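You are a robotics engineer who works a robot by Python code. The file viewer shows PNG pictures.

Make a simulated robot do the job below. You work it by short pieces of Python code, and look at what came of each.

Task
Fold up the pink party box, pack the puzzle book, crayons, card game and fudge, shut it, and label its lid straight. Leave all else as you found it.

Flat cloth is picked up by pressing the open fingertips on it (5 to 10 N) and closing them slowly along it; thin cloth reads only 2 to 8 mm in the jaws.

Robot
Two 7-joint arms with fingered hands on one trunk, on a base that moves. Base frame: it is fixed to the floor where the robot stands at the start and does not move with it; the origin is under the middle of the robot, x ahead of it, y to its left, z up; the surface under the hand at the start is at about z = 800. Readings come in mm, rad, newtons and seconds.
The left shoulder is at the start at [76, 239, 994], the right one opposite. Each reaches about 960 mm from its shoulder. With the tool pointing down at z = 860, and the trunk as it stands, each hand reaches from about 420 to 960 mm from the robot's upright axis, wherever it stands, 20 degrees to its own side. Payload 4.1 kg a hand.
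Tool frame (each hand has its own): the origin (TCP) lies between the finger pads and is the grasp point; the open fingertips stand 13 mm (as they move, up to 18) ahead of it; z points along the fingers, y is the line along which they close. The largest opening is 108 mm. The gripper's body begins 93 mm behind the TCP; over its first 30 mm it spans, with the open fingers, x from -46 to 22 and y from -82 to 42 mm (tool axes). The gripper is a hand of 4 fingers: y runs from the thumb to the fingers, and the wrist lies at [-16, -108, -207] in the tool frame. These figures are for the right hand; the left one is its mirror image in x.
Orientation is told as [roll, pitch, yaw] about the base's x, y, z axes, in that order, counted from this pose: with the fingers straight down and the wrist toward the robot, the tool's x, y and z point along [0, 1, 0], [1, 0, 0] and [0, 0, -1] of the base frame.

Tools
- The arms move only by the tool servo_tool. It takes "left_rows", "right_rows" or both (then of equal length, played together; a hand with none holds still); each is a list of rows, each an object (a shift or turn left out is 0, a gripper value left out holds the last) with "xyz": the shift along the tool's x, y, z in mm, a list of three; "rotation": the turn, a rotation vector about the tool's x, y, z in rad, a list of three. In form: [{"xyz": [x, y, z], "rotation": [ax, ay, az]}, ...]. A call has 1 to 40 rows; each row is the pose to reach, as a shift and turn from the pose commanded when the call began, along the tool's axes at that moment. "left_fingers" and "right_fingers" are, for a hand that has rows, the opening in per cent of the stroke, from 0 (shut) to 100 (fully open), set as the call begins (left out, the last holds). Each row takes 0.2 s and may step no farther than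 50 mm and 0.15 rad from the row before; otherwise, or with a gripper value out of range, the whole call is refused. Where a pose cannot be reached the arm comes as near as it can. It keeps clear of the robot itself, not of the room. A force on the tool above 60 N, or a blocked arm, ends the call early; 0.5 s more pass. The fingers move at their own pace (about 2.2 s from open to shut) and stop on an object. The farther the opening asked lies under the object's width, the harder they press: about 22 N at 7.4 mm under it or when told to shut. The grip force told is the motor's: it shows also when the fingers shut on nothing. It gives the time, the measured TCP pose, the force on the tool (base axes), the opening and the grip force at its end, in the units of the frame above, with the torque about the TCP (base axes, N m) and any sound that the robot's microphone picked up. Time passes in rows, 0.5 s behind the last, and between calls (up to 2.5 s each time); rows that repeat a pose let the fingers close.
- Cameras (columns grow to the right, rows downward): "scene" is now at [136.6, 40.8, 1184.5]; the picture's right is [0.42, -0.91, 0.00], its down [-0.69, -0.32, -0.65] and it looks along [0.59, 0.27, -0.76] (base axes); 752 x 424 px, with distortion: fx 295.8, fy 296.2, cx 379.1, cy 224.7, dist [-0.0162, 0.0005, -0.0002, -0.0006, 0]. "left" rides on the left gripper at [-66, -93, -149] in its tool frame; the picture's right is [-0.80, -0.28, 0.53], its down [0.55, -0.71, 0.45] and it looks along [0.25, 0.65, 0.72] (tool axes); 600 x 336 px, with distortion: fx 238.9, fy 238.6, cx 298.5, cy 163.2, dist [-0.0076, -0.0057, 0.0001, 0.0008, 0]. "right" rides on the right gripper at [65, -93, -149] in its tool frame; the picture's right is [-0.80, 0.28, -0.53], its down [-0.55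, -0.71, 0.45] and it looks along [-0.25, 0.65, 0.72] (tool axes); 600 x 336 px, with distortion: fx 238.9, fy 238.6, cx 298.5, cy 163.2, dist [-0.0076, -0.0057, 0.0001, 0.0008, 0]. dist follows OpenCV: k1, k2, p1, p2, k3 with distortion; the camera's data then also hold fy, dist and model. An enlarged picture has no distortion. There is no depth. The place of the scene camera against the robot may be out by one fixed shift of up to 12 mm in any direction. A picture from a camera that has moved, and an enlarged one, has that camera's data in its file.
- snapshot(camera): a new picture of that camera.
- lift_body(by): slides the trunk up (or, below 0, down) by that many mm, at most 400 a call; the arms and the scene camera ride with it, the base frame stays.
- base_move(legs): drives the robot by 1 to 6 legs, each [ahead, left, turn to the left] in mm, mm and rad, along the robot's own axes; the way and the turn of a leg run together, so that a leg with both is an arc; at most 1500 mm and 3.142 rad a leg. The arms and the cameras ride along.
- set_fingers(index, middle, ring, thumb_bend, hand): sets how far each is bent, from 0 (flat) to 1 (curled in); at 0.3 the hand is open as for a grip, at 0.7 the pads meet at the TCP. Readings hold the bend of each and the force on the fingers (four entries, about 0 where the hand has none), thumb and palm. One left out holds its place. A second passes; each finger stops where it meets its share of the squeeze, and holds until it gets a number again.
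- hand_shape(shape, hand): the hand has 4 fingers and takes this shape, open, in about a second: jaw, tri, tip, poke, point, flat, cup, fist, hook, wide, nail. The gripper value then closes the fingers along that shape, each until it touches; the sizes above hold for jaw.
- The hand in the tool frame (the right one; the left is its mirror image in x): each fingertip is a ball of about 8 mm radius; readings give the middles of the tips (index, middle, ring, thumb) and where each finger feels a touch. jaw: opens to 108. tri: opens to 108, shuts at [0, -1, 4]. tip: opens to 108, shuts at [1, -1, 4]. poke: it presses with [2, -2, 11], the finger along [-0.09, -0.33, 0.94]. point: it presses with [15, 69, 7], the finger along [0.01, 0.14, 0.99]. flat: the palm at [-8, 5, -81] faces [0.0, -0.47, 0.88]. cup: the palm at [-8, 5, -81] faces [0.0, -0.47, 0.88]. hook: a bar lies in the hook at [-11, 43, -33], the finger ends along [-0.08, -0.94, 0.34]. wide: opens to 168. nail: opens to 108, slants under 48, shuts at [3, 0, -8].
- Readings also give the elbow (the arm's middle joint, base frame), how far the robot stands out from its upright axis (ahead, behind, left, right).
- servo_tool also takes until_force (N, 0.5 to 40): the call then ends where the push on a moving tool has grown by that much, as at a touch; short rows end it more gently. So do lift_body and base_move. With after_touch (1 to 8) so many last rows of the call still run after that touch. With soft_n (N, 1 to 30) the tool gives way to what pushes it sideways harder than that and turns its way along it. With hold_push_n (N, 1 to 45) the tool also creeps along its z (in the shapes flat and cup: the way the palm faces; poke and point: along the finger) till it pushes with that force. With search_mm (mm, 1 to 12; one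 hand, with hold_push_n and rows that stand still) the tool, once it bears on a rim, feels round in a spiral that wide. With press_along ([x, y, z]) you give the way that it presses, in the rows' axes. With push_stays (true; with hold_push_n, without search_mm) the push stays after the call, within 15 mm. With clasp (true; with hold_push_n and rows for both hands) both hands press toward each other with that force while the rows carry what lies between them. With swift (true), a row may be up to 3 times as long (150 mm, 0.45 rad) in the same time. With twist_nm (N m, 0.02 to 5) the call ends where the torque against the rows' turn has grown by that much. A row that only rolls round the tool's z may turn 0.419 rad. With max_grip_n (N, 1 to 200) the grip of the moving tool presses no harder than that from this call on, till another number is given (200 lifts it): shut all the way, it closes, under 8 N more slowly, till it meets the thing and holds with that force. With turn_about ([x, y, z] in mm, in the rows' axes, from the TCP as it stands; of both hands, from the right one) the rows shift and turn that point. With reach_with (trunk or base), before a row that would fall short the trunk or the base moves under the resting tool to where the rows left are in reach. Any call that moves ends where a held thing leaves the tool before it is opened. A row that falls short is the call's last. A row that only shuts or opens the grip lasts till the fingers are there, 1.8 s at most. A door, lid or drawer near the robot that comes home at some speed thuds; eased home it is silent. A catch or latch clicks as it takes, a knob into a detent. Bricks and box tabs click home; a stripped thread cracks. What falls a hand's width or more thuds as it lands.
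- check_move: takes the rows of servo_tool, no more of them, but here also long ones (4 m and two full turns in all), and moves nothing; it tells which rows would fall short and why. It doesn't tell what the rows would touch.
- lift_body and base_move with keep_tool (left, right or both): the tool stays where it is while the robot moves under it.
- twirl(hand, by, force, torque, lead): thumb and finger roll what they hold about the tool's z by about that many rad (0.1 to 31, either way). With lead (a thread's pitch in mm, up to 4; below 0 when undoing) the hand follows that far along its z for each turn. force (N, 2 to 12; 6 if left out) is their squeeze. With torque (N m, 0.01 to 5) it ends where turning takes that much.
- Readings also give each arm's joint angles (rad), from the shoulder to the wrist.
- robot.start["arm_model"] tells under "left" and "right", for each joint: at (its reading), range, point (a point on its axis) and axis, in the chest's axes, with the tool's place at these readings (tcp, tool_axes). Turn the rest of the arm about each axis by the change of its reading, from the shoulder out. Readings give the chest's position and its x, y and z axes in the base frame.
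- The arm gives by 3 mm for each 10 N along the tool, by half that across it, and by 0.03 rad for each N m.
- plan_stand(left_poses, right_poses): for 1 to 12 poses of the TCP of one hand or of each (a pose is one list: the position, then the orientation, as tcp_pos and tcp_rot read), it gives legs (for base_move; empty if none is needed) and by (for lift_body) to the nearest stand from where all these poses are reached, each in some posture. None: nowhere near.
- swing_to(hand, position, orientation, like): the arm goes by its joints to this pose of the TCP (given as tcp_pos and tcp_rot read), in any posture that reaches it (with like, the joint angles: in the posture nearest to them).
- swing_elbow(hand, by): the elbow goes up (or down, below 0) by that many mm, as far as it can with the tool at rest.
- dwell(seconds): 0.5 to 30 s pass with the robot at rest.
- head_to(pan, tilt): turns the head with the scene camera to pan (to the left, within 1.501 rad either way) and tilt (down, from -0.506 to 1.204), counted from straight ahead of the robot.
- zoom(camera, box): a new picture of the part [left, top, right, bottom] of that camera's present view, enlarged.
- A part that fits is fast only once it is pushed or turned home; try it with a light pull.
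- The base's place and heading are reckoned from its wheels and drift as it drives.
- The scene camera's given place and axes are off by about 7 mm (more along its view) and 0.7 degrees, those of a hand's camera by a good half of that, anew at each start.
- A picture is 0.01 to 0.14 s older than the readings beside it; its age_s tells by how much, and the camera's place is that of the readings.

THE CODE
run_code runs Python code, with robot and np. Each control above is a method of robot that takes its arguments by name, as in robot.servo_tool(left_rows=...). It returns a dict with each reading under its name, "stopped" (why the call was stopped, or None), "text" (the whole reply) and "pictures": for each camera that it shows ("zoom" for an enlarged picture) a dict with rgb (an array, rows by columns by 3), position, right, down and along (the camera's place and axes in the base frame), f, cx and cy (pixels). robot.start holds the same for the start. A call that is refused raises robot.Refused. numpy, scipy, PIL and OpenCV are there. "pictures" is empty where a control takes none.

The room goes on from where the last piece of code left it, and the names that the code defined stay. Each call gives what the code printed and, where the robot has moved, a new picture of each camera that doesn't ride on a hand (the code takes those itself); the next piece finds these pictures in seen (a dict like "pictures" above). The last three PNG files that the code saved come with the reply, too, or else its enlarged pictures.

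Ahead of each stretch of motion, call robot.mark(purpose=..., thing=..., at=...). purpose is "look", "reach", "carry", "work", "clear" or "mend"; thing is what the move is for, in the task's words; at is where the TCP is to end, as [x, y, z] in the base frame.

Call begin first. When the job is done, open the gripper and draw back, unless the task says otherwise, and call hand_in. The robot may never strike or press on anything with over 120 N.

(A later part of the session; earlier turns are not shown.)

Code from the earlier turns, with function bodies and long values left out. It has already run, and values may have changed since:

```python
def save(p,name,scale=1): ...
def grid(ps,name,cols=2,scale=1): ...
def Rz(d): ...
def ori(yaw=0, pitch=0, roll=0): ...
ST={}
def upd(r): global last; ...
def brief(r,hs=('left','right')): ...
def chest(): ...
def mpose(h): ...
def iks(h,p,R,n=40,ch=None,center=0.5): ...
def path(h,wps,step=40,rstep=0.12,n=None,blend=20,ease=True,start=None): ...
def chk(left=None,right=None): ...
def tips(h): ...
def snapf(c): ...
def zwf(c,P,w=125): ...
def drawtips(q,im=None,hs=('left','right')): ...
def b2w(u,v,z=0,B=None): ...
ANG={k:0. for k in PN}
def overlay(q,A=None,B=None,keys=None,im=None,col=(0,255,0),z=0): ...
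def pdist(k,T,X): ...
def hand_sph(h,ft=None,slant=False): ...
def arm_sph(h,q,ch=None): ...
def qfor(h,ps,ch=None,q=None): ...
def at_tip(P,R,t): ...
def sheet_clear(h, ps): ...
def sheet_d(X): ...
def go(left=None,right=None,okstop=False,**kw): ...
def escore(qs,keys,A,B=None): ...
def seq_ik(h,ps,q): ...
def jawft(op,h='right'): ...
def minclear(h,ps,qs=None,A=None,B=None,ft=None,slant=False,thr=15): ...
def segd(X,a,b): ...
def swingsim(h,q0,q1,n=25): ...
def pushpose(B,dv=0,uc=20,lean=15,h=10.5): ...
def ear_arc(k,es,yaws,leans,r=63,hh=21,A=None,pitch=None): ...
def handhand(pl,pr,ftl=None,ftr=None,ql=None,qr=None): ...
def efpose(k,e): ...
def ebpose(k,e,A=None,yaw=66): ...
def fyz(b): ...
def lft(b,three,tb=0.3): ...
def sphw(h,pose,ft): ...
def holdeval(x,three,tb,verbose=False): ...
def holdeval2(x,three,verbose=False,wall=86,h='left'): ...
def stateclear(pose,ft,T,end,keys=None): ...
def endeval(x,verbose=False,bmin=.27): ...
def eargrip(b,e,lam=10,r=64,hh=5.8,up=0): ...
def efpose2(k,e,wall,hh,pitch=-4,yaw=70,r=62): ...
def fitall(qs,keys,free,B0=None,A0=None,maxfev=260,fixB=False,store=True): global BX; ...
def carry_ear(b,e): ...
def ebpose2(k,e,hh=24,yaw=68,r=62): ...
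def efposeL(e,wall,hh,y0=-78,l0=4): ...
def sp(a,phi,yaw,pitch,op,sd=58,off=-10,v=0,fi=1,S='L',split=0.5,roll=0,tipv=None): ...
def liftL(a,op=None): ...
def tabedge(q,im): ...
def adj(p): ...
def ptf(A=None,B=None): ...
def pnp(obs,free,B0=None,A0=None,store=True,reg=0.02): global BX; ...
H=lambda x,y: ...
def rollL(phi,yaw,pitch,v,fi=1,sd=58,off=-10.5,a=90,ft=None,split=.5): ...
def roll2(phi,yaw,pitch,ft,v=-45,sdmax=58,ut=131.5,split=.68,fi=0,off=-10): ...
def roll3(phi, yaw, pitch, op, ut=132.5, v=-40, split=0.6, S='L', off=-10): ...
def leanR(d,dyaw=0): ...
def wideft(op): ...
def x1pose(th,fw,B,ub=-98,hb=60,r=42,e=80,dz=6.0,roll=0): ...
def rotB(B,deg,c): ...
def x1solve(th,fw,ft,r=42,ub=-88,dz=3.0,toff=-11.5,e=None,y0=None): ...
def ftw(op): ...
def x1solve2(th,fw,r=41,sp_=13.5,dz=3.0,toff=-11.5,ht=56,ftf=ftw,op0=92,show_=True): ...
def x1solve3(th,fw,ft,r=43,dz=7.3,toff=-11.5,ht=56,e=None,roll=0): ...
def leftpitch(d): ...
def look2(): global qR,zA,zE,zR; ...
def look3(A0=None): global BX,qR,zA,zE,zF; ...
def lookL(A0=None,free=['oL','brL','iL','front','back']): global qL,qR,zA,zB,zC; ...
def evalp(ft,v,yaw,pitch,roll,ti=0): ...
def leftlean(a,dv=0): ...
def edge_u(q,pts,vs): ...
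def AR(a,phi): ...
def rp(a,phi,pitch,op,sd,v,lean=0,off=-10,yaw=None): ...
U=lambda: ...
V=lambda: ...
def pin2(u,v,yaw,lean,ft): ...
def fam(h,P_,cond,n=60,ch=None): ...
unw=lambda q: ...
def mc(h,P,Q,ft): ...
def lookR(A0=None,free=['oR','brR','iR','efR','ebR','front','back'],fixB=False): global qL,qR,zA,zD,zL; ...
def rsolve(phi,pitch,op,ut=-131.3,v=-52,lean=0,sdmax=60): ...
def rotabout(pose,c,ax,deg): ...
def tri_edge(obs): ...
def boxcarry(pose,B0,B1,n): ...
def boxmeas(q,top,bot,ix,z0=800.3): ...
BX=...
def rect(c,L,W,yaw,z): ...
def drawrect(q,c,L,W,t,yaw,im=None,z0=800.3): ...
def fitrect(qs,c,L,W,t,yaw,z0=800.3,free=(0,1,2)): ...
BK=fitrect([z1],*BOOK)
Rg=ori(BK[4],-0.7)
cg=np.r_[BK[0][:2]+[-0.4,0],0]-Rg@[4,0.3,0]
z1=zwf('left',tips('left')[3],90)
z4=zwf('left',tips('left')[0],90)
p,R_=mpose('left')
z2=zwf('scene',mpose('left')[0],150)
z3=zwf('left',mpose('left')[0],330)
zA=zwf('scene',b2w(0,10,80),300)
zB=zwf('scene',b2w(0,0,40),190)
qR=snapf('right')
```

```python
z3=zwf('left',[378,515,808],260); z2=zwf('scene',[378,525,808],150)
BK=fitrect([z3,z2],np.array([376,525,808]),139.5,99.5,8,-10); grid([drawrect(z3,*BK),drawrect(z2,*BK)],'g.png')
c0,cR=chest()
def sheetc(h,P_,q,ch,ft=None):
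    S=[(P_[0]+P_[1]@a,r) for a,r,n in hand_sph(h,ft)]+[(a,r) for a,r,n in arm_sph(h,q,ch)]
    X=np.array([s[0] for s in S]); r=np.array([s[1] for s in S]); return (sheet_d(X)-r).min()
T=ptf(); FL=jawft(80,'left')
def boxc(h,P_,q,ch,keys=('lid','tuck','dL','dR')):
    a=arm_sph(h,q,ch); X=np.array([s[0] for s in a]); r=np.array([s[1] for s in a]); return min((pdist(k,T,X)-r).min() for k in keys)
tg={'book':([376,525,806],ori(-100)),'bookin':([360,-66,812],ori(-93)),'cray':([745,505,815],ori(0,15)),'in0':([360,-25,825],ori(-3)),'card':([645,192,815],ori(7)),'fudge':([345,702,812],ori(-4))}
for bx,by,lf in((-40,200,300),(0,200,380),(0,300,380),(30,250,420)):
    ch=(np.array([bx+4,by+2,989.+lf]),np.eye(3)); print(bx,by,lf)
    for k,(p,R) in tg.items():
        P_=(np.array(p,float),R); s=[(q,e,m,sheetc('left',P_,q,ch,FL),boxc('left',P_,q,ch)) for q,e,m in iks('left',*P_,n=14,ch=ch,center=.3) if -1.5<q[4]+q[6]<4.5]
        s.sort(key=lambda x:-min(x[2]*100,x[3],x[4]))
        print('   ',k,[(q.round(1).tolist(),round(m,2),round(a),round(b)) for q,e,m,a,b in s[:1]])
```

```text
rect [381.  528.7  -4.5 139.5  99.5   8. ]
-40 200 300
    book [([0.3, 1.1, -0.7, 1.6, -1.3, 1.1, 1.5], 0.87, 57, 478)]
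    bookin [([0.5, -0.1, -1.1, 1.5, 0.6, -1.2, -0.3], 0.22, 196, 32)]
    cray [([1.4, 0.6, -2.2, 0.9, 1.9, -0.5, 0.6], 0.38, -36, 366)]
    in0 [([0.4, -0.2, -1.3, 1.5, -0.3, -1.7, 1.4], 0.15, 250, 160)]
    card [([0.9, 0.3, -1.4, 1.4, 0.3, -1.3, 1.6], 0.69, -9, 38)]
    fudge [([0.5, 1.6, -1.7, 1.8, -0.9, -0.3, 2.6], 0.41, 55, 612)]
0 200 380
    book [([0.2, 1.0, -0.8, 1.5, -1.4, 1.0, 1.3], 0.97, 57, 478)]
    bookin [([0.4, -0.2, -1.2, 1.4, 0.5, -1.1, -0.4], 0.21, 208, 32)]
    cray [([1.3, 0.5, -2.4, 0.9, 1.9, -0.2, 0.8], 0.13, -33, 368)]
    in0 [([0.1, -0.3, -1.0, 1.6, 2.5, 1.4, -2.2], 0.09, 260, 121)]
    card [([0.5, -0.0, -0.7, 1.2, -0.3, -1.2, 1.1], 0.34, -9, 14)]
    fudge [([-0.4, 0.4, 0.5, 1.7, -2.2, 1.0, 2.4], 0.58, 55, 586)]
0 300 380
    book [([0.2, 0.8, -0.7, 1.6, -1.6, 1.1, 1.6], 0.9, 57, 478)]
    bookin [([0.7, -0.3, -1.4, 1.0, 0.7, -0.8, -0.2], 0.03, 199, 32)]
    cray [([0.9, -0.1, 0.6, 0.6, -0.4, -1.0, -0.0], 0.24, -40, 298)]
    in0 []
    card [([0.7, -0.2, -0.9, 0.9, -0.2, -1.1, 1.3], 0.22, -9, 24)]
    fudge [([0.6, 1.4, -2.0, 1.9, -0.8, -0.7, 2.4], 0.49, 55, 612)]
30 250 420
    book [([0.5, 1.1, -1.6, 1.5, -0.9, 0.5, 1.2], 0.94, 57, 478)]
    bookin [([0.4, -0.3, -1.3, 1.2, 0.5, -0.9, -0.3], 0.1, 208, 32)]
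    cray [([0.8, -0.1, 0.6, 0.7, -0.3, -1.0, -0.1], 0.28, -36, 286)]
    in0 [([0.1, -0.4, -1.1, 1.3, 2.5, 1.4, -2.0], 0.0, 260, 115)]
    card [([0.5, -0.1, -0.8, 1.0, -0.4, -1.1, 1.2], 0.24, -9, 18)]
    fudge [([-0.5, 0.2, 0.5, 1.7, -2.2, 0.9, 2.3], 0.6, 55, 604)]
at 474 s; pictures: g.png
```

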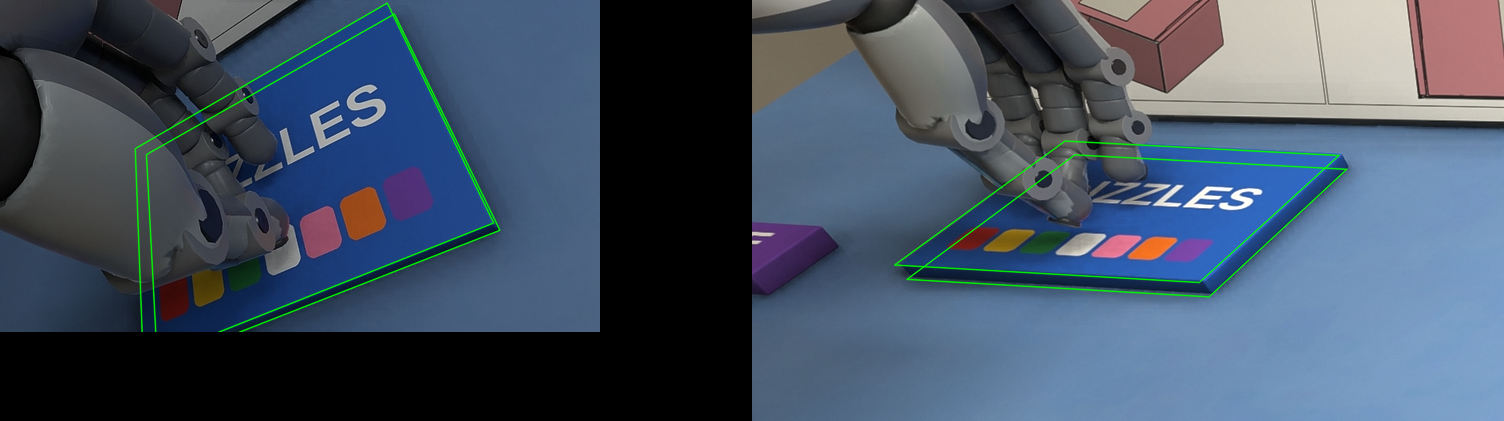

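```python
tg={'book':([381,529,806],ori(-94.5,0,-5)),'bookin':([360,-66,812],ori(-93,0,-5)),'crayA':([745,505,815],ori(-90,0,0)),'crayB':([745,505,815],ori(90,0,0)),'in0':([360,-25,825],ori(-3)),'cardA':([645,192,815],ori(-83)),'cardB':([645,192,815],ori(7,0,15)),'fudge':([345,702,812],ori(-4))}
for bx,by,lf in((-319,-51,0),(-319,-51,150),(-150,100,250),(-40,130,330),(0,130,380),(30,170,380)):
    ch=(np.array([bx+4,by+2,989.+lf]),np.eye(3)); print(bx,by,lf)
    for k,(p,R) in tg.items():
        if bx<-100 and k.startswith('cray'): continue
        P_=(np.array(p,float),R); s=[(q,e,m,sheetc('left',P_,q,ch,FL),boxc('left',P_,q,ch)) for q,e,m in iks('left',*P_,n=14,ch=ch,center=.3) if -1.8<q[4]+q[6]<4.5]
        s.sort(key=lambda x:-min(x[2]*100,x[3],x[4]))
        print('   ',k,[(q.round(1).tolist(),round(m,2),round(a),round(b)) for q,e,m,a,b in s[:1]])
```

```text
-319 -51 0
    book []
    bookin [([1.4, 0.6, -1.1, 1.3, 1.9, -1.2, -0.6], 0.74, 207, 14)]
    in0 [([1.3, 0.7, -1.2, 1.9, 0.9, -1.5, 1.4], 0.46, 260, 160)]
    cardA []
    cardB []
    fudge [([1.2, 1.4, -1.2, 0.7, 2.0, -1.0, -0.6], 0.65, 55, 550)]
-319 -51 150
    book []
    bookin [([1.2, 0.5, -1.1, 1.2, 1.7, -1.2, -0.8], 0.82, 207, 14)]
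    in0 [([0.9, 0.4, -0.9, 1.7, 0.4, -1.6, 1.1], 0.41, 260, 160)]
    cardA []
    cardB []
    fudge [([0.9, 1.1, -0.7, 0.4, 1.8, -1.0, -0.8], 0.38, 55, 538)]
-150 100 250
    book [([1.0, 1.2, -1.8, 1.2, -0.5, 1.1, 1.1], 0.78, 47, 482)]
    bookin [([1.6, 0.2, -2.0, 1.6, 1.8, -0.2, -0.2], 0.55, 207, 14)]
    in0 [([0.6, 0.0, -1.2, 1.7, -0.1, -1.7, 1.3], 0.28, 259, 160)]
    cardA []
    cardB [([1.5, 0.3, -2.1, 1.1, 1.0, -0.9, 1.6], 0.46, -9, 1)]
    fudge [([0.3, 1.6, -1.1, 1.5, -0.7, 0.1, 2.3], 0.7, 55, 612)]
-40 130 330
    book [([0.3, 1.2, -0.8, 1.7, 1.8, -1.1, -1.4], 0.74, 47, 436)]
    bookin [([1.8, -0.2, -2.3, 1.6, 2.5, 0.3, -0.4], 0.21, 207, 14)]
    crayA []
    crayB []
    in0 [([0.2, -0.1, -1.2, 1.6, -0.5, -1.5, 1.2], 0.23, 260, 160)]
    cardA [([0.9, 0.4, -1.0, 1.1, 1.5, -1.0, -0.9], 0.79, -44, 171)]
    cardB [([0.5, -0.1, -0.2, 1.3, 2.7, 1.3, -2.7], 0.1, -9, 42)]
    fudge [([-0.2, 0.3, 0.9, 1.6, -2.3, 1.3, 2.2], 0.53, 55, 521)]
0 130 380
    book [([0.1, 1.0, -0.6, 1.3, -1.3, 1.2, 1.3], 0.78, 47, 482)]
    bookin [([0.3, -0.1, -1.0, 1.6, 0.6, -1.2, -0.5], 0.3, 207, 14)]
    crayA []
    crayB []
    in0 [([0.0, -0.1, -0.9, 1.8, 2.6, 1.4, -2.3], 0.23, 260, 124)]
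    cardA [([0.8, 0.4, -1.0, 1.2, 1.4, -0.9, -0.9], 0.79, -44, 171)]
    cardB [([0.4, -0.0, -0.3, 1.3, 2.7, 1.3, -2.6], 0.12, -9, 42)]
    fudge [([-0.4, 0.5, 0.5, 1.5, -2.0, 0.9, 2.3], 0.7, 55, 554)]
30 170 380
    book [([0.1, 1.1, -0.8, 1.5, -1.3, 1.0, 1.4], 0.94, 47, 482)]
    bookin [([0.3, -0.1, -1.1, 1.5, 0.5, -1.2, -0.4], 0.24, 207, 14)]
    crayA []
    crayB [([1.2, -0.1, 1.9, 0.8, 1.1, 0.9, -1.7], 0.23, 0, 231)]
    in0 [([-0.0, -0.2, -1.0, 1.7, 2.5, 1.4, -2.3], 0.17, 260, 122)]
    cardA [([0.7, 0.3, -0.6, 0.9, -1.9, 1.0, 1.9], 0.65, -35, 223)]
    cardB [([0.4, -0.1, -0.4, 1.4, 2.7, 1.3, -2.6], 0.17, -9, 42)]
    fudge [([-0.5, 0.4, 0.5, 1.6, -2.1, 1.0, 2.3], 0.66, 55, 553)]
at 474 s; pictures: none, as the robot has not moved
```

```python
pr=mpose('right'); pl=mpose('left'); F45=jawft(45)
r1=(pr[0]+U()*8+[-14,0,62],pr[1]); r2=(np.array([250,-300,950.]),ori(75,-15,-8)); r3=(np.array([165,-400,945.]),ori(55,-28))
PRq=[pr,(pr[0]+U()*4,pr[1]),(pr[0]+U()*8,pr[1])]+path('right',[r1,r2,r3],step=38,blend=22,start=(pr[0]+U()*8,pr[1]))
PLq=path('left',[(pl[0]+[3,0,25],pl[1]),(np.array([378,528,885.]),ori(-38,-3,-2))],n=len(PRq)-3,blend=12)
oR_=qfor('right',PRq); c=minclear('right',PRq[3:],qs=[k[0] for k in oR_[3:]],ft=F45,thr=10); print(sheet_clear('left',PLq),sheet_clear('right',PRq),len(PRq))
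t=chk(left=PLq+[PLq[-1]]*3,right=PRq)
if 'every row' in t and (not c or c[0][0]>3):
    robot.mark(purpose="clear",thing="pink party box",at=r3[0].tolist())
    r=go(left=PLq,right=PRq,rf=45,lf=100,max_grip_n=200)
    robot.mark(purpose="mend",thing="puzzle book (new stand for a lengthwise grip)",at=[381,529,806])
    r=upd(robot.lift_body(by=270,keep_tool='left')); brief(r)
    print(ST['chest position'],ST['left_joint angles'],ST['left_elbow'],ST['right_elbow'])
```

```text
right [(9.8, 'front', 'index', 0)]
59.151388924568025 157.05667925012187 14
every row is in reach
left fingertips at the last pose, as now bent (base frame): [[387.0, 510.0, 881.0], [388.0, 532.0, 880.0], [404.0, 542.0, 884.0], [370.0, 532.0, 881.0]]
right fingertips at the last pose, as now bent (base frame): [[170.0, -377.0, 952.0], [183.0, -389.0, 952.0], [196.0, -402.0, 953.0], [163.0, -397.0, 943.0]]
t=478.1 stopped=None
 left: p=[377.1 529.3 885.6] rpy=[ -1.9  -3.  -38. ] F=[-0.5, -0.1, 0.0] M=[-0.01, 0.02, -0.02] w=105.1 g=0.1 ff=[0.1, 0.0, 0.0, 0.0, 0.0, 0.0]
 right: p=[ 164.7 -401.   945.8] rpy=[ -0.3 -28.1  55.1] F=[0.2, 0.2, 0.0] M=[0.03, -0.01, 0.02] w=49.0 g=0.0 ff=[0.0, 0.1, 0.0, 0.1, 0.0, 0.0]
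t=482.6 stopped=None
 left: p=[377.4 528.3 883.9] rpy=[ -1.9  -3.2 -38. ] F=[0.8, -0.7, 0.0] M=[0.0, -0.02, 0.01] w=105.1 g=0.1 ff=[0.0, 0.0, 0.0, 0.0, 0.0, 0.0]
 right: p=[ 166.7 -402.  1214.2] rpy=[ -0.3 -28.1  55.1] F=[0.6, 0.3, -0.2] M=[0.01, -0.01, 0.0] w=49.0 g=0.1 ff=[0.0, 0.0, 0.0, 0.1, 0.0, 0.0]
[-315.4, -48.4, 1259.2] [0.695, 0.967, -0.302, 0.876, 1.573, -1.199, -0.965] [-15.4, 471.9, 1126.6] [-263.3, -652.0, 1382.9]
at 483 s; pictures: scene
```

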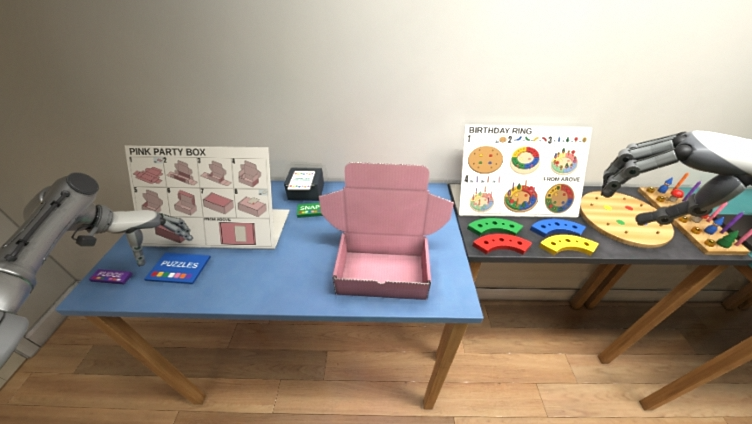

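```python
r=upd(robot.base_move(legs=[[190,160,0.003]],keep_tool='left')); brief(r)
print(ST['robot x, y, heading'],ST['chest position'],ST['left_joint angles'],ST['left_elbow'],ST['right_elbow'])
r=upd(robot.hand_shape(shape='wide',hand='left')); print(ST['left_fingertips'])
zA=zwf('scene',b2w(0,10,80),260); zB=zwf('scene',b2w(0,0,40),170); z2=zwf('scene',BK[0],150); z3=zwf('left',BK[0],260)
fitall([zA,zB],['base','oL','brL','iL','oR','brR','front','back','lid','dR','dL','tuck'],['front','back','lid','tuck'],maxfev=900)
BK=fitrect([z3],*BK)
grid([overlay(zA,z=1.5),zB,drawrect(z2,*BK),drawrect(z3,*BK)],'g.png')
zc=zwf('scene',[700,400,850],260); save(zc,'t.png')
```

```text
t=488.2 stopped=None
 left: p=[374.9 525.8 884.8] rpy=[ -1.9  -3.  -37.9] F=[0.0, 0.6, -0.4] M=[0.0, 0.01, 0.01] w=105.1 g=0.1 ff=[0.0, 0.0, 0.0, 0.1, 0.0, 0.0]
 right: p=[ 353.2 -243.4 1215.1] rpy=[ -0.2 -28.2  55.1] F=[1.1, 0.7, 0.3] M=[-0.01, -0.05, 0.0] w=49.0 g=0.0 ff=[0.0, 0.0, 0.0, 0.0, 0.0, 0.0]
[-133.0, 113.6, 0.001] [-128.6, 109.1, 1259.5] [-0.047, 1.15, -0.152, 2.073, 1.265, -0.922, -0.195] [-42.3, 698.1, 1099.6] [-71.7, -493.3, 1384.9]
[[-9.2, 88.9, -18.7], [10.3, 91.6, -17.3], [25.9, 88.9, -19.6], [10.7, -88.4, -14.7]]
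B [364.84 -63.48] -3.58 {'front': 85.9, 'back': 84.7, 'lid': -5.8, 'tuck': 4.6} gain 1.342
rect [380.7 531.8  -4.1 139.5  99.5   8. ]
at 489 s; pictures: scene, g.png, t.png
```

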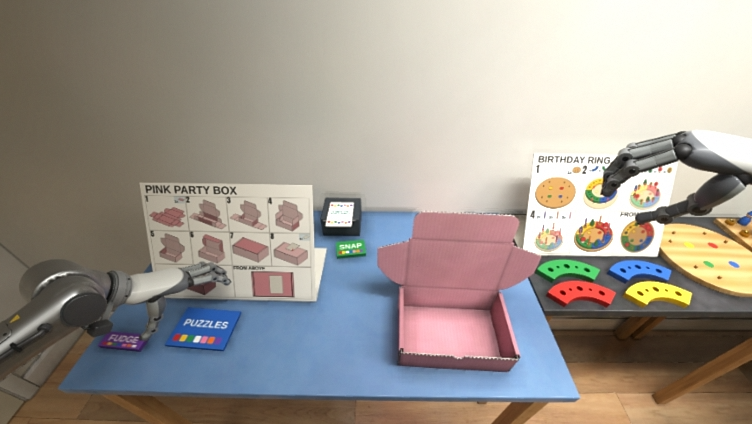

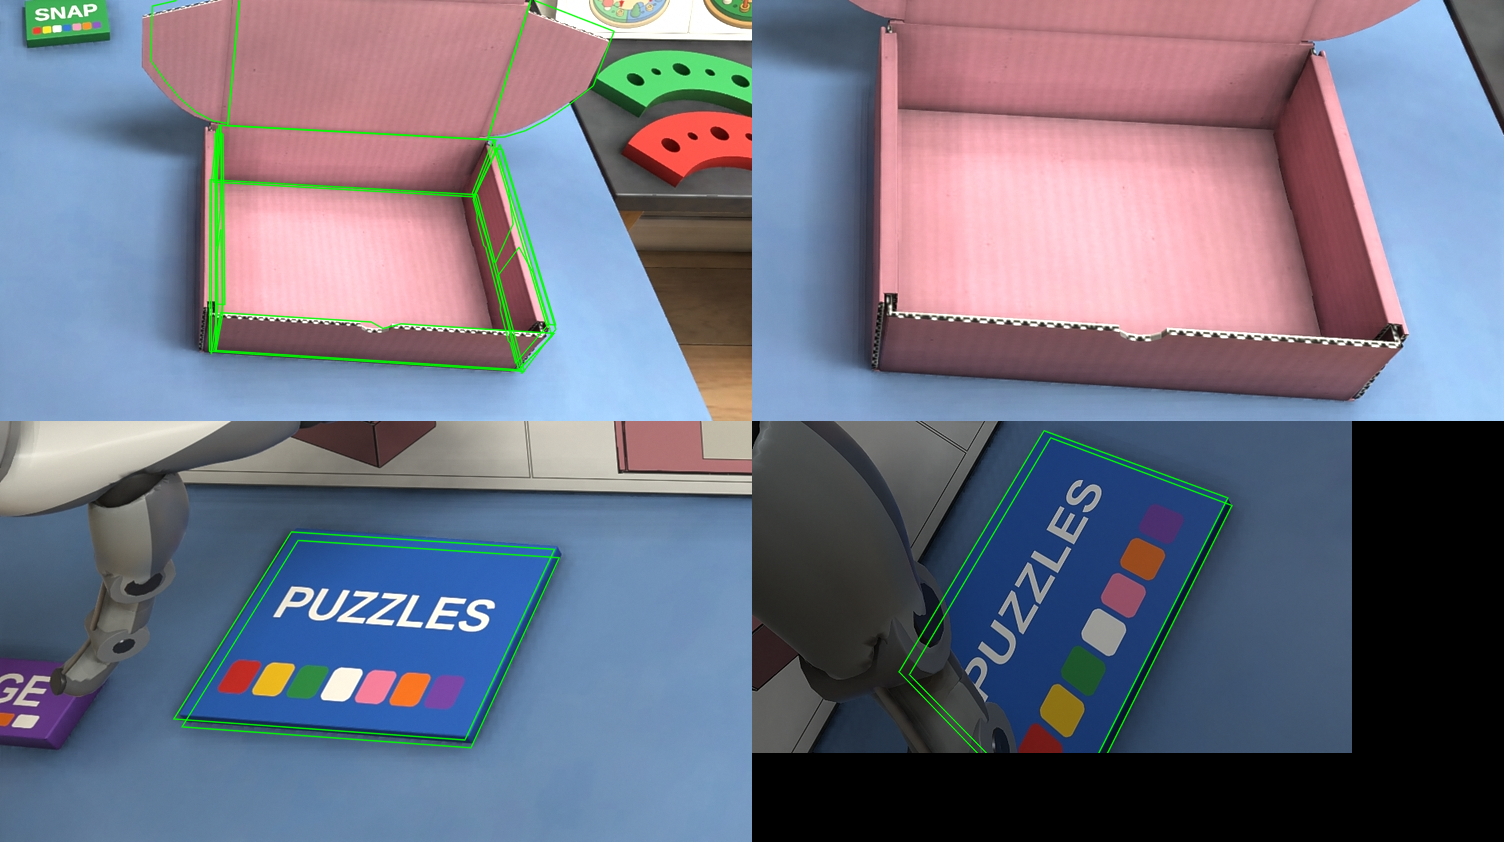

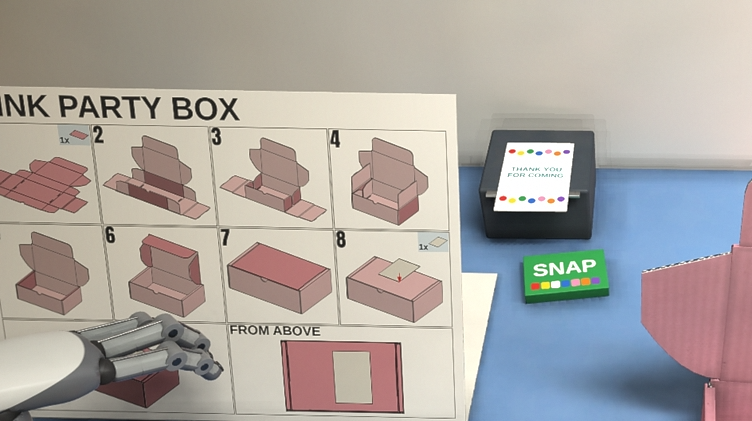

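```python
def fitbox(qs,keys,free=[],span=6,B0=None,yaws=(0,)):
    global BX
    B0=np.array(BX if B0 is None else B0); c=[]
    for dx in np.arange(-span,span+.1,1.5):
        for dy in np.arange(-span,span+.1,1.5):
            for a in yaws:
                B=B0+[dx,dy,np.radians(a)]; c.append((escore(qs,keys,{},B),B))
    c.sort(key=lambda x:-x[0]); return fitall(qs,keys,free,B0=c[0][1],maxfev=600)
ANG.update({'front':85.7,'back':84.8,'lid':1.2,'tuck':0.4})
KB=['base','oL','brL','iL','oR','brR','iR','front','back','lid','dR','dL','tuck']
fitbox([zA,zB],KB,['lid'],span=7.5,B0=[364,-62,np.radians(-2.9)]); save(overlay(zA,z=1.5),'t.png')
FW=wideft(93)*[-1,1,1]; FW[:,2]=[-10,-9.5,-12.5,-9]
Rg=ori(BK[4]-90,0,-4); cg=np.r_[BK[0][:2],0]-Rg@[8,0.5,0]
P=path('left',[(np.r_[cg[:2],860],Rg),(np.r_[cg[:2],822],Rg)],step=22,rstep=.12,blend=15); o=qfor('left',P); print(o[-1][0].round(2),o[-1][3],min(sheetc('left',p,k[0],None,FW) for p,k in zip(P,o)))
t=chk(left=P)
if 'every row' in t:
    robot.mark(purpose="reach",thing="puzzle book",at=[round(cg[0]),round(cg[1]),800])
    r=go(left=P,lf=93); print(ST['left_fingertips'],tips('left').round(1),ST['left_joint angles'])
    z2=zwf('scene',BK[0],150); z3=zwf('left',BK[0],300); BK=fitrect([z3],*BK)
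    grid([drawtips(z2,drawrect(z2,*BK),['left']),drawtips(z3,drawrect(z3,*BK),['left'])],'g.png')
```

```text
B [365.28 -56.53] -3.53 {'lid': 1.3} gain 1.126
[ 0.35  1.05 -0.41  1.58  1.75 -1.46 -1.35] 0.5186133959304255 40.874239453053434
every row is in reach
left fingertips at the last pose, as now bent (base frame): [[359.0, 443.0, 841.0], [378.0, 441.0, 839.0], [395.0, 441.0, 840.0], [391.0, 622.0, 836.0]]
t=492.6 stopped=None
 left: p=[374.7 533.9 821.7] rpy=[ -4.1   0.2 -94. ] F=[0.3, 0.8, -0.4] M=[0.04, -0.02, 0.0] w=155.9 g=0.2 ff=[0.1, 0.1, 0.0, 0.0, 0.0, 0.0]
[[-8.7, 86.4, -12.6], [9.5, 85.2, -12.6], [27.2, 85.7, -17.3], [9.2, -86.2, -14.1]] [[361.  448.2 834.5]
 [379.2 448.1 833.3]
 [397.1 446.4 836.7]
 [390.8 619.1 835.5]] [0.346, 1.054, -0.4, 1.599, 1.74, -1.463, -1.335]
rect [379.9 531.2  -4.  139.5  99.5   8. ]
at 493 s; pictures: scene, t.png, g.png
```

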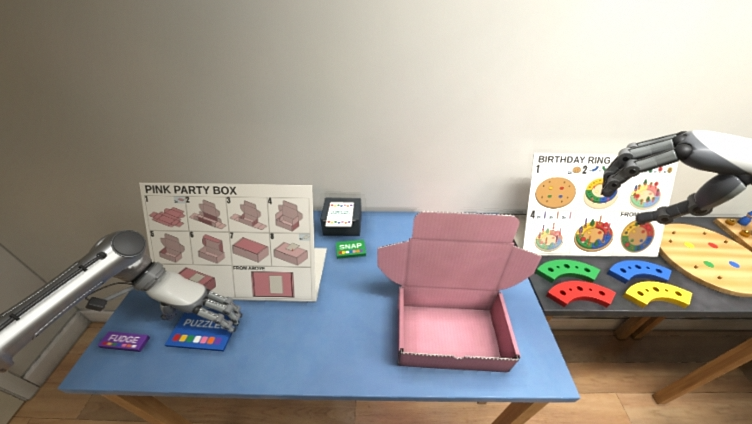

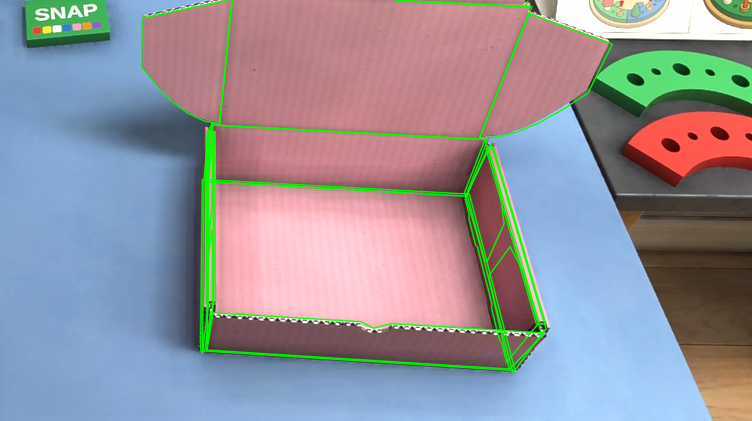

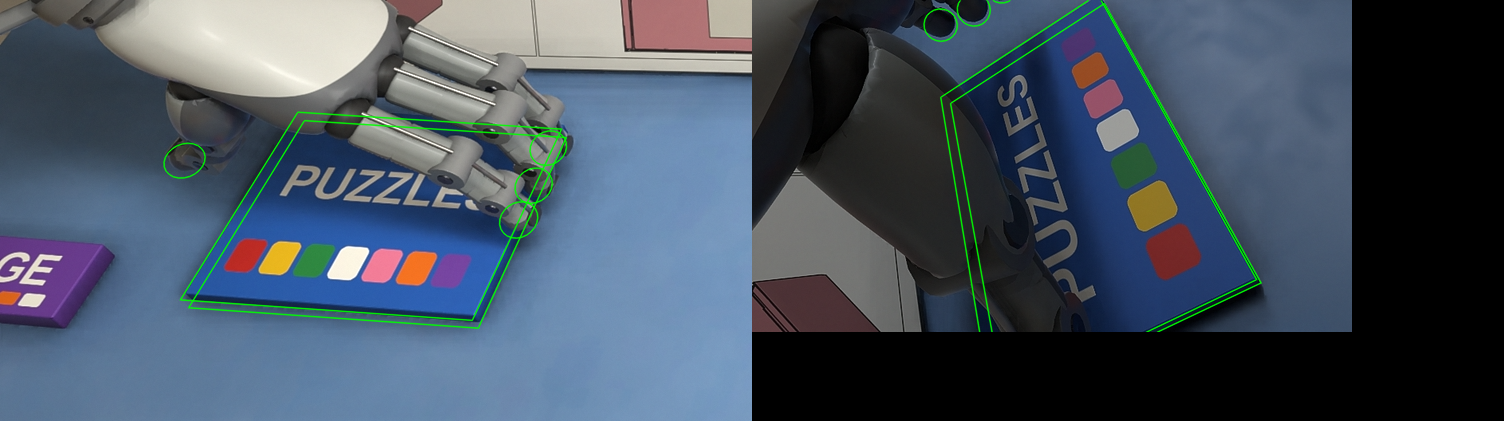

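```python
Rg=ori(BK[4]-90,-0.4,-7); cg=np.r_[BK[0][:2],0]-Rg@[9,0,-7]; cg[2]=0
r=go(left=[(np.r_[cg[:2],z],Rg) for z in(817,812,808,805,802,799.5,797,794.5,792)],lf=88,until_force=5,minc=-22); print(ST['left_fingertips'],tips('left').round(1))
if r['stopped'] and np.abs(tips('left')[:,2]-808).max()<5:
    p,R_=mpose('left'); robot.mark(purpose="work",thing="puzzle book (grip)",at=p.round().tolist())
    r=go(left=[(p,R_)]*8,lf=0,hold_push_n=9,max_grip_n=12,okstop=True,minc=-22); print(tips('left').round(1),ST['left_fingertips'])
    p,R_=mpose('left'); print([None if t is None else (p+R_@np.array(t)).round(1) for t in ST['left_touch']])
z2=zwf('scene',tips('left')[1],50); z3=zwf('left',tips('left')[1],90); z4=zwf('left',tips('left')[3],120); z1=zwf('scene',tips('left')[3],50)
grid([z2,z1,z3,z4],'g.png')
```

```text
t=494.9 stopped=stopped in row 8 (left hand): the force on the tool changed by as much as was asked; the commanded pose now lies on the row's line, as far along as the tool got
 left: p=[369.8 530.6 800.3] rpy=[ -6.7  -0.3 -93.9] F=[-0.6, 0.4, 1.5] M=[0.0, -0.05, -0.01] w=148.4 g=0.2 ff=[0.1, 1.0, 0.0, 0.0, 0.9, 0.0]
  >left_touch: [-, [13.8, 84.2, -1.3], -, [10.2, -78.8, -4.0]]
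[[-8.7, 82.1, -10.6], [9.9, 81.6, -10.1], [26.5, 83.0, -13.9], [10.3, -82.6, -9.5]] [[356.9 449.2 812.3]
 [375.3 448.5 809.6]
 [392.1 446.  811.4]
 [386.7 612.3 808.1]]
t=497.2 stopped=None
 left: p=[371.  529.2 804.9] rpy=[ -6.7  -2.2 -93.9] F=[-0.5, -1.5, 11.0] M=[-0.91, -0.11, 0.01] w=138.1 g=0.0 ff=[0.0, 11.5, 0.9, 0.0, 0.9, 0.1]
  >left_mean force: [0.27, -1.25, 10.63]
  >left_touch: [-, [13.5, 82.1, 6.4], [27.4, 66.1, -5.9], [10.2, -74.2, -7.9]]
  >right_mean force: [0.04, 0.02, -0.01]
[[356.9 453.4 813.5]
 [374.6 451.6 808.6]
 [393.8 456.2 809. ]
 [388.  611.1 810. ]] [[-9.5, 76.9, -4.6], [8.7, 77.3, -1.8], [27.4, 71.4, -4.6], [10.3, -82.6, -9.5]]
[None, array([378. , 446.2, 800.1]), array([394.3, 461.5, 810.1]), array([387.1, 602.7, 808.7])]
at 497 s; pictures: scene, g.png
```

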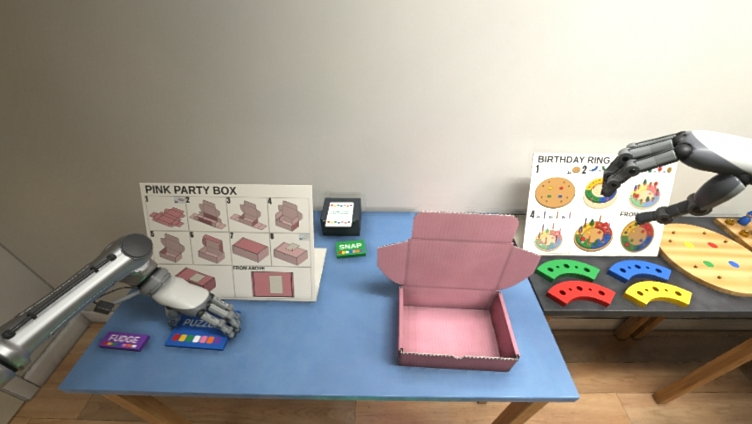

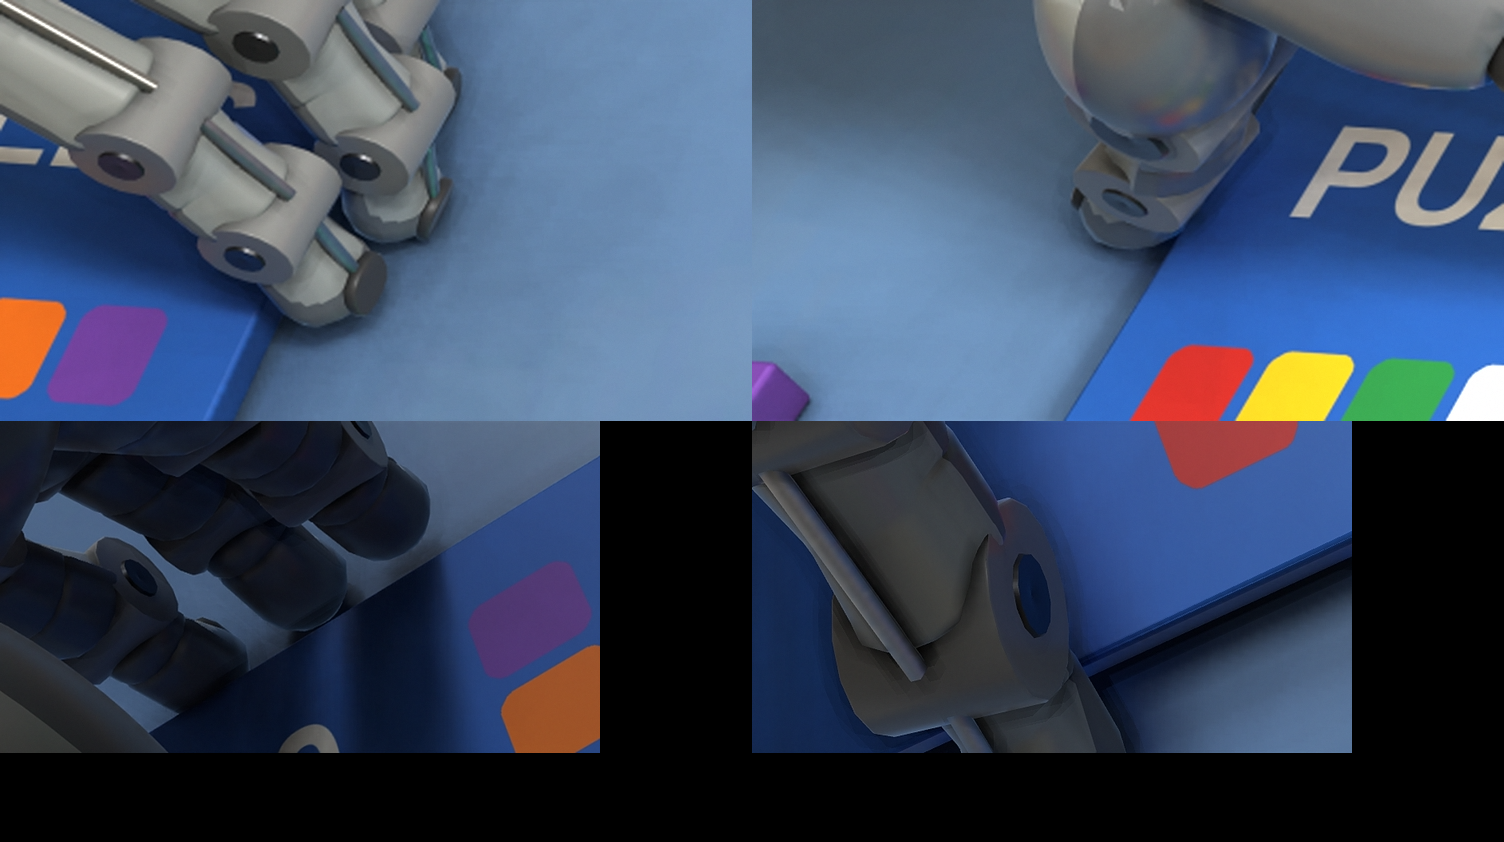

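```python
p,R_=mpose('left')
r=go(left=[(p,R_)]*6,lf=0,hold_push_n=4,max_grip_n=12,okstop=True,minc=-22); print(tips('left').round(1),ST['left_fingertips'])
p,R_=mpose('left'); print([None if t is None else (p+R_@np.array(t)).round(1) for t in ST['left_touch']])
z2=zwf('scene',tips('left')[1],50); z3=zwf('left',tips('left')[1],90); z4=zwf('left',tips('left')[3],120); z1=zwf('scene',tips('left')[3],50)
grid([z2,z1,z3,z4],'g.png')
```

```text
t=498.8 stopped=None
 left: p=[370.1 527.3 807.5] rpy=[ -6.8  -1.8 -94. ] F=[-0.6, -3.4, 6.3] M=[-0.55, -0.04, -0.04] w=136.5 g=0.1 ff=[0.0, 7.6, 0.0, 0.0, 0.1, 0.1]
  >left_mean force: [0.14, -3.12, 8.5]
  >left_touch: [-, [12.8, 74.1, 8.9], -, -]
  >right_mean force: [-0.14, -0.2, 0.04]
[[355.9 451.4 815.6]
 [373.7 455.9 808.4]
 [392.5 454.2 810.6]
 [386.5 608.1 811.9]] [[-9.5, 76.9, -4.6], [8.6, 71.0, 0.3], [27.1, 71.4, -4.1], [9.9, -81.6, -8.2]]
[None, array([376.6, 452.3, 799.4]), None, None]
at 499 s; pictures: scene, g.png
```

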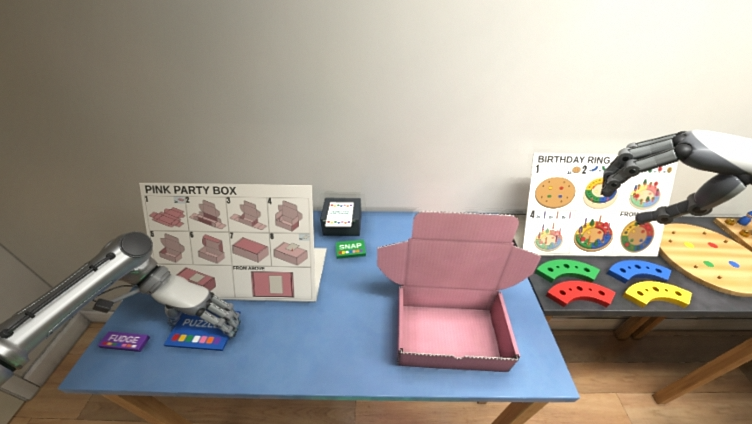

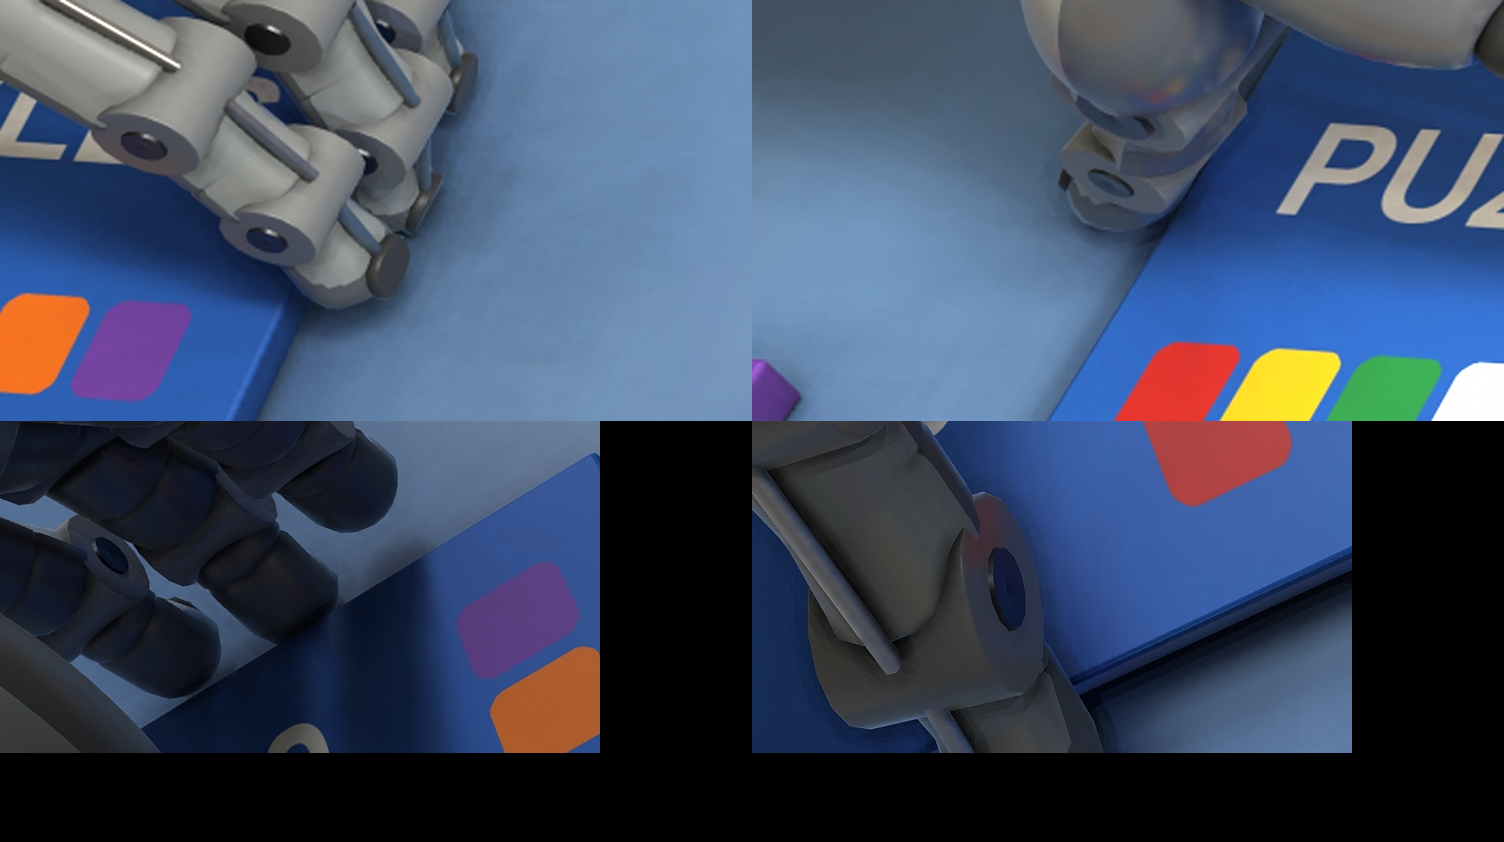

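```python
z3=zwf('left',BK[0],300); BK2=fitrect([z3],*BK)
Rg=ori(BK2[4]-90,-0.1,-5.6); mid=np.array([9.5,0,-7.6])
cg=np.r_[BK2[0][:2],812.0]-Rg@mid; print(cg)
robot.mark(purpose="mend",thing="puzzle book (grip anew)",at=cg.round().tolist())
p,R_=mpose('left')
r=go(left=[(p+[0,0,2],Rg),((p+cg)/2+[0,0,3],Rg),(cg+[0,0,3],Rg),(cg+[0,0,1.5],Rg),(cg,Rg),(cg,Rg)],lf=85,okstop=True,minc=-22); print(tips('left').round(1),ST['left_fingertips'])
z2=zwf('scene',tips('left')[1],50); z3=zwf('left',tips('left')[1],90); z4=zwf('left',BK[0],300); z1=zwf('scene',tips('left')[3],50); BK2=fitrect([z4],*BK2)
grid([z2,z1,z3,drawrect(z4,*BK2)],'g.png')
print((tips('left')[:,:2]-BK2[0][:2])@Rz(BK2[4])[:2,:2])
```

```text
rect [381.2 533.   -3.8 139.5  99.5   8. ]
[371.   533.69 805.36]
t=500.2 stopped=None
 left: p=[372.1 537.6 802. ] rpy=[ -5.6   0.7 -94. ] F=[-1.1, 0.2, 2.3] M=[-0.18, -0.03, 0.06] w=141.6 g=0.0 ff=[0.1, 2.5, 0.1, 0.0, 0.1, 0.1]
  >left_touch: [-, [14.1, 82.6, 1.7], -, -]
[[358.7 459.  810.3]
 [377.  457.2 807.8]
 [394.7 457.  809.1]
 [388.5 614.4 807.7]] [[-8.7, 79.2, -8.5], [9.8, 79.8, -7.8], [27.3, 78.7, -10.8], [10.5, -77.8, -5.7]]
rect [381.3 533.5  -3.6 139.5  99.5   8. ]
[[-17.84 -75.7 ]
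 [  0.5  -76.4 ]
 [ 18.22 -75.43]
 [  2.05  81.21]]
at 500 s; pictures: scene, g.png
```

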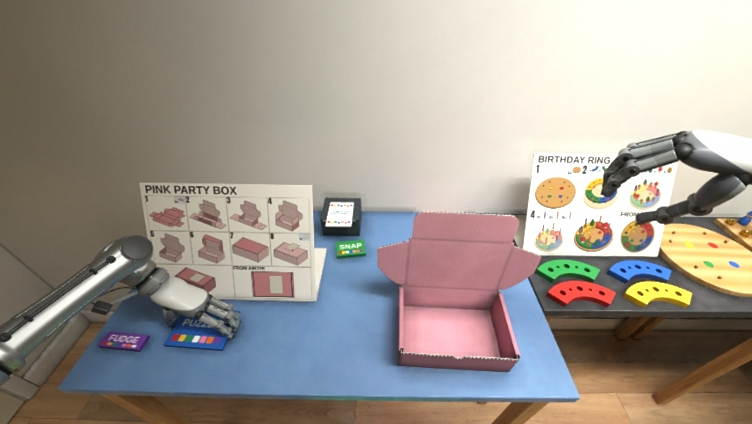

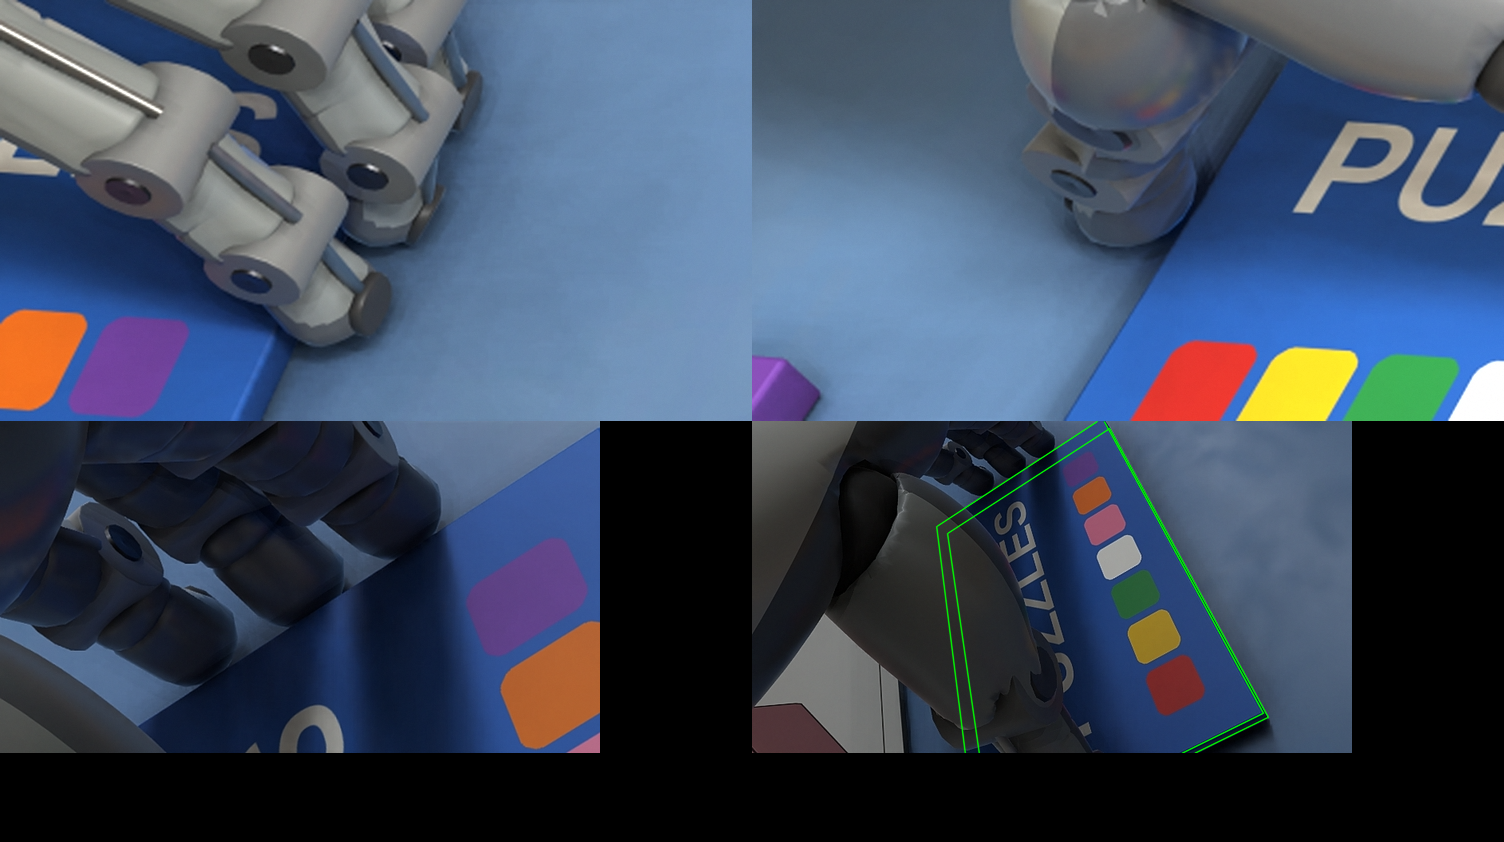

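```python
p,R_=mpose('left'); c=tips('left')[[1,3]].mean(0)
G=rotabout((p,R_),c,R_[:,1],0); Rn=ori(-94,0.6,-4.9); G=at_tip(c+[0,-1.3,2.3],Rn,R_.T@(c-p))
robot.mark(purpose="work",thing="puzzle book (grip)",at=G[0].round().tolist())
r=go(left=[G]*8,lf=0,max_grip_n=10,okstop=True,minc=-22); print(tips('left').round(1),ST['left_fingertips'])
p,R_=mpose('left'); print([None if t is None else (p+R_@np.array(t)).round(1) for t in ST['left_touch']])
z2=zwf('scene',tips('left')[1],50); z3=zwf('left',tips('left')[1],90); z4=zwf('left',BK[0],300); z1=zwf('scene',tips('left')[3],50)
grid([z2,z1,z3,drawrect(z4,*BK2)],'g.png')
```

```text
t=502.3 stopped=None
 left: p=[372.  536.9 805.4] rpy=[ -5.1   0.5 -94.1] F=[0.2, -0.3, 1.3] M=[-0.11, 0.02, 0.03] w=136.8 g=4.9 ff=[2.7, 1.4, 1.4, 0.0, 4.8, 0.0]
  >left_mean force: [0.03, 0.03, 1.31]
  >left_touch: [[-9.6, 72.1, -1.2], [10.1, 73.1, -4.0], [28.7, 70.9, -5.2], [9.6, -67.7, -1.9]]
  >right_mean force: [0.0, -0.06, -0.07]
[[358.2 460.6 811.2]
 [375.9 459.  809.9]
 [394.2 458.  810.9]
 [386.4 610.  810.4]] [[-8.9, 77.0, -5.7], [8.9, 77.4, -6.0], [27.1, 77.1, -8.6], [8.7, -74.0, -5.1]]
[array([357.4, 465.6, 806.8]), array([377.2, 463.2, 807.8]), array([395.9, 464.1, 807.4]), array([386.5, 603.7, 807. ])]
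at 502 s; pictures: scene, g.png
```

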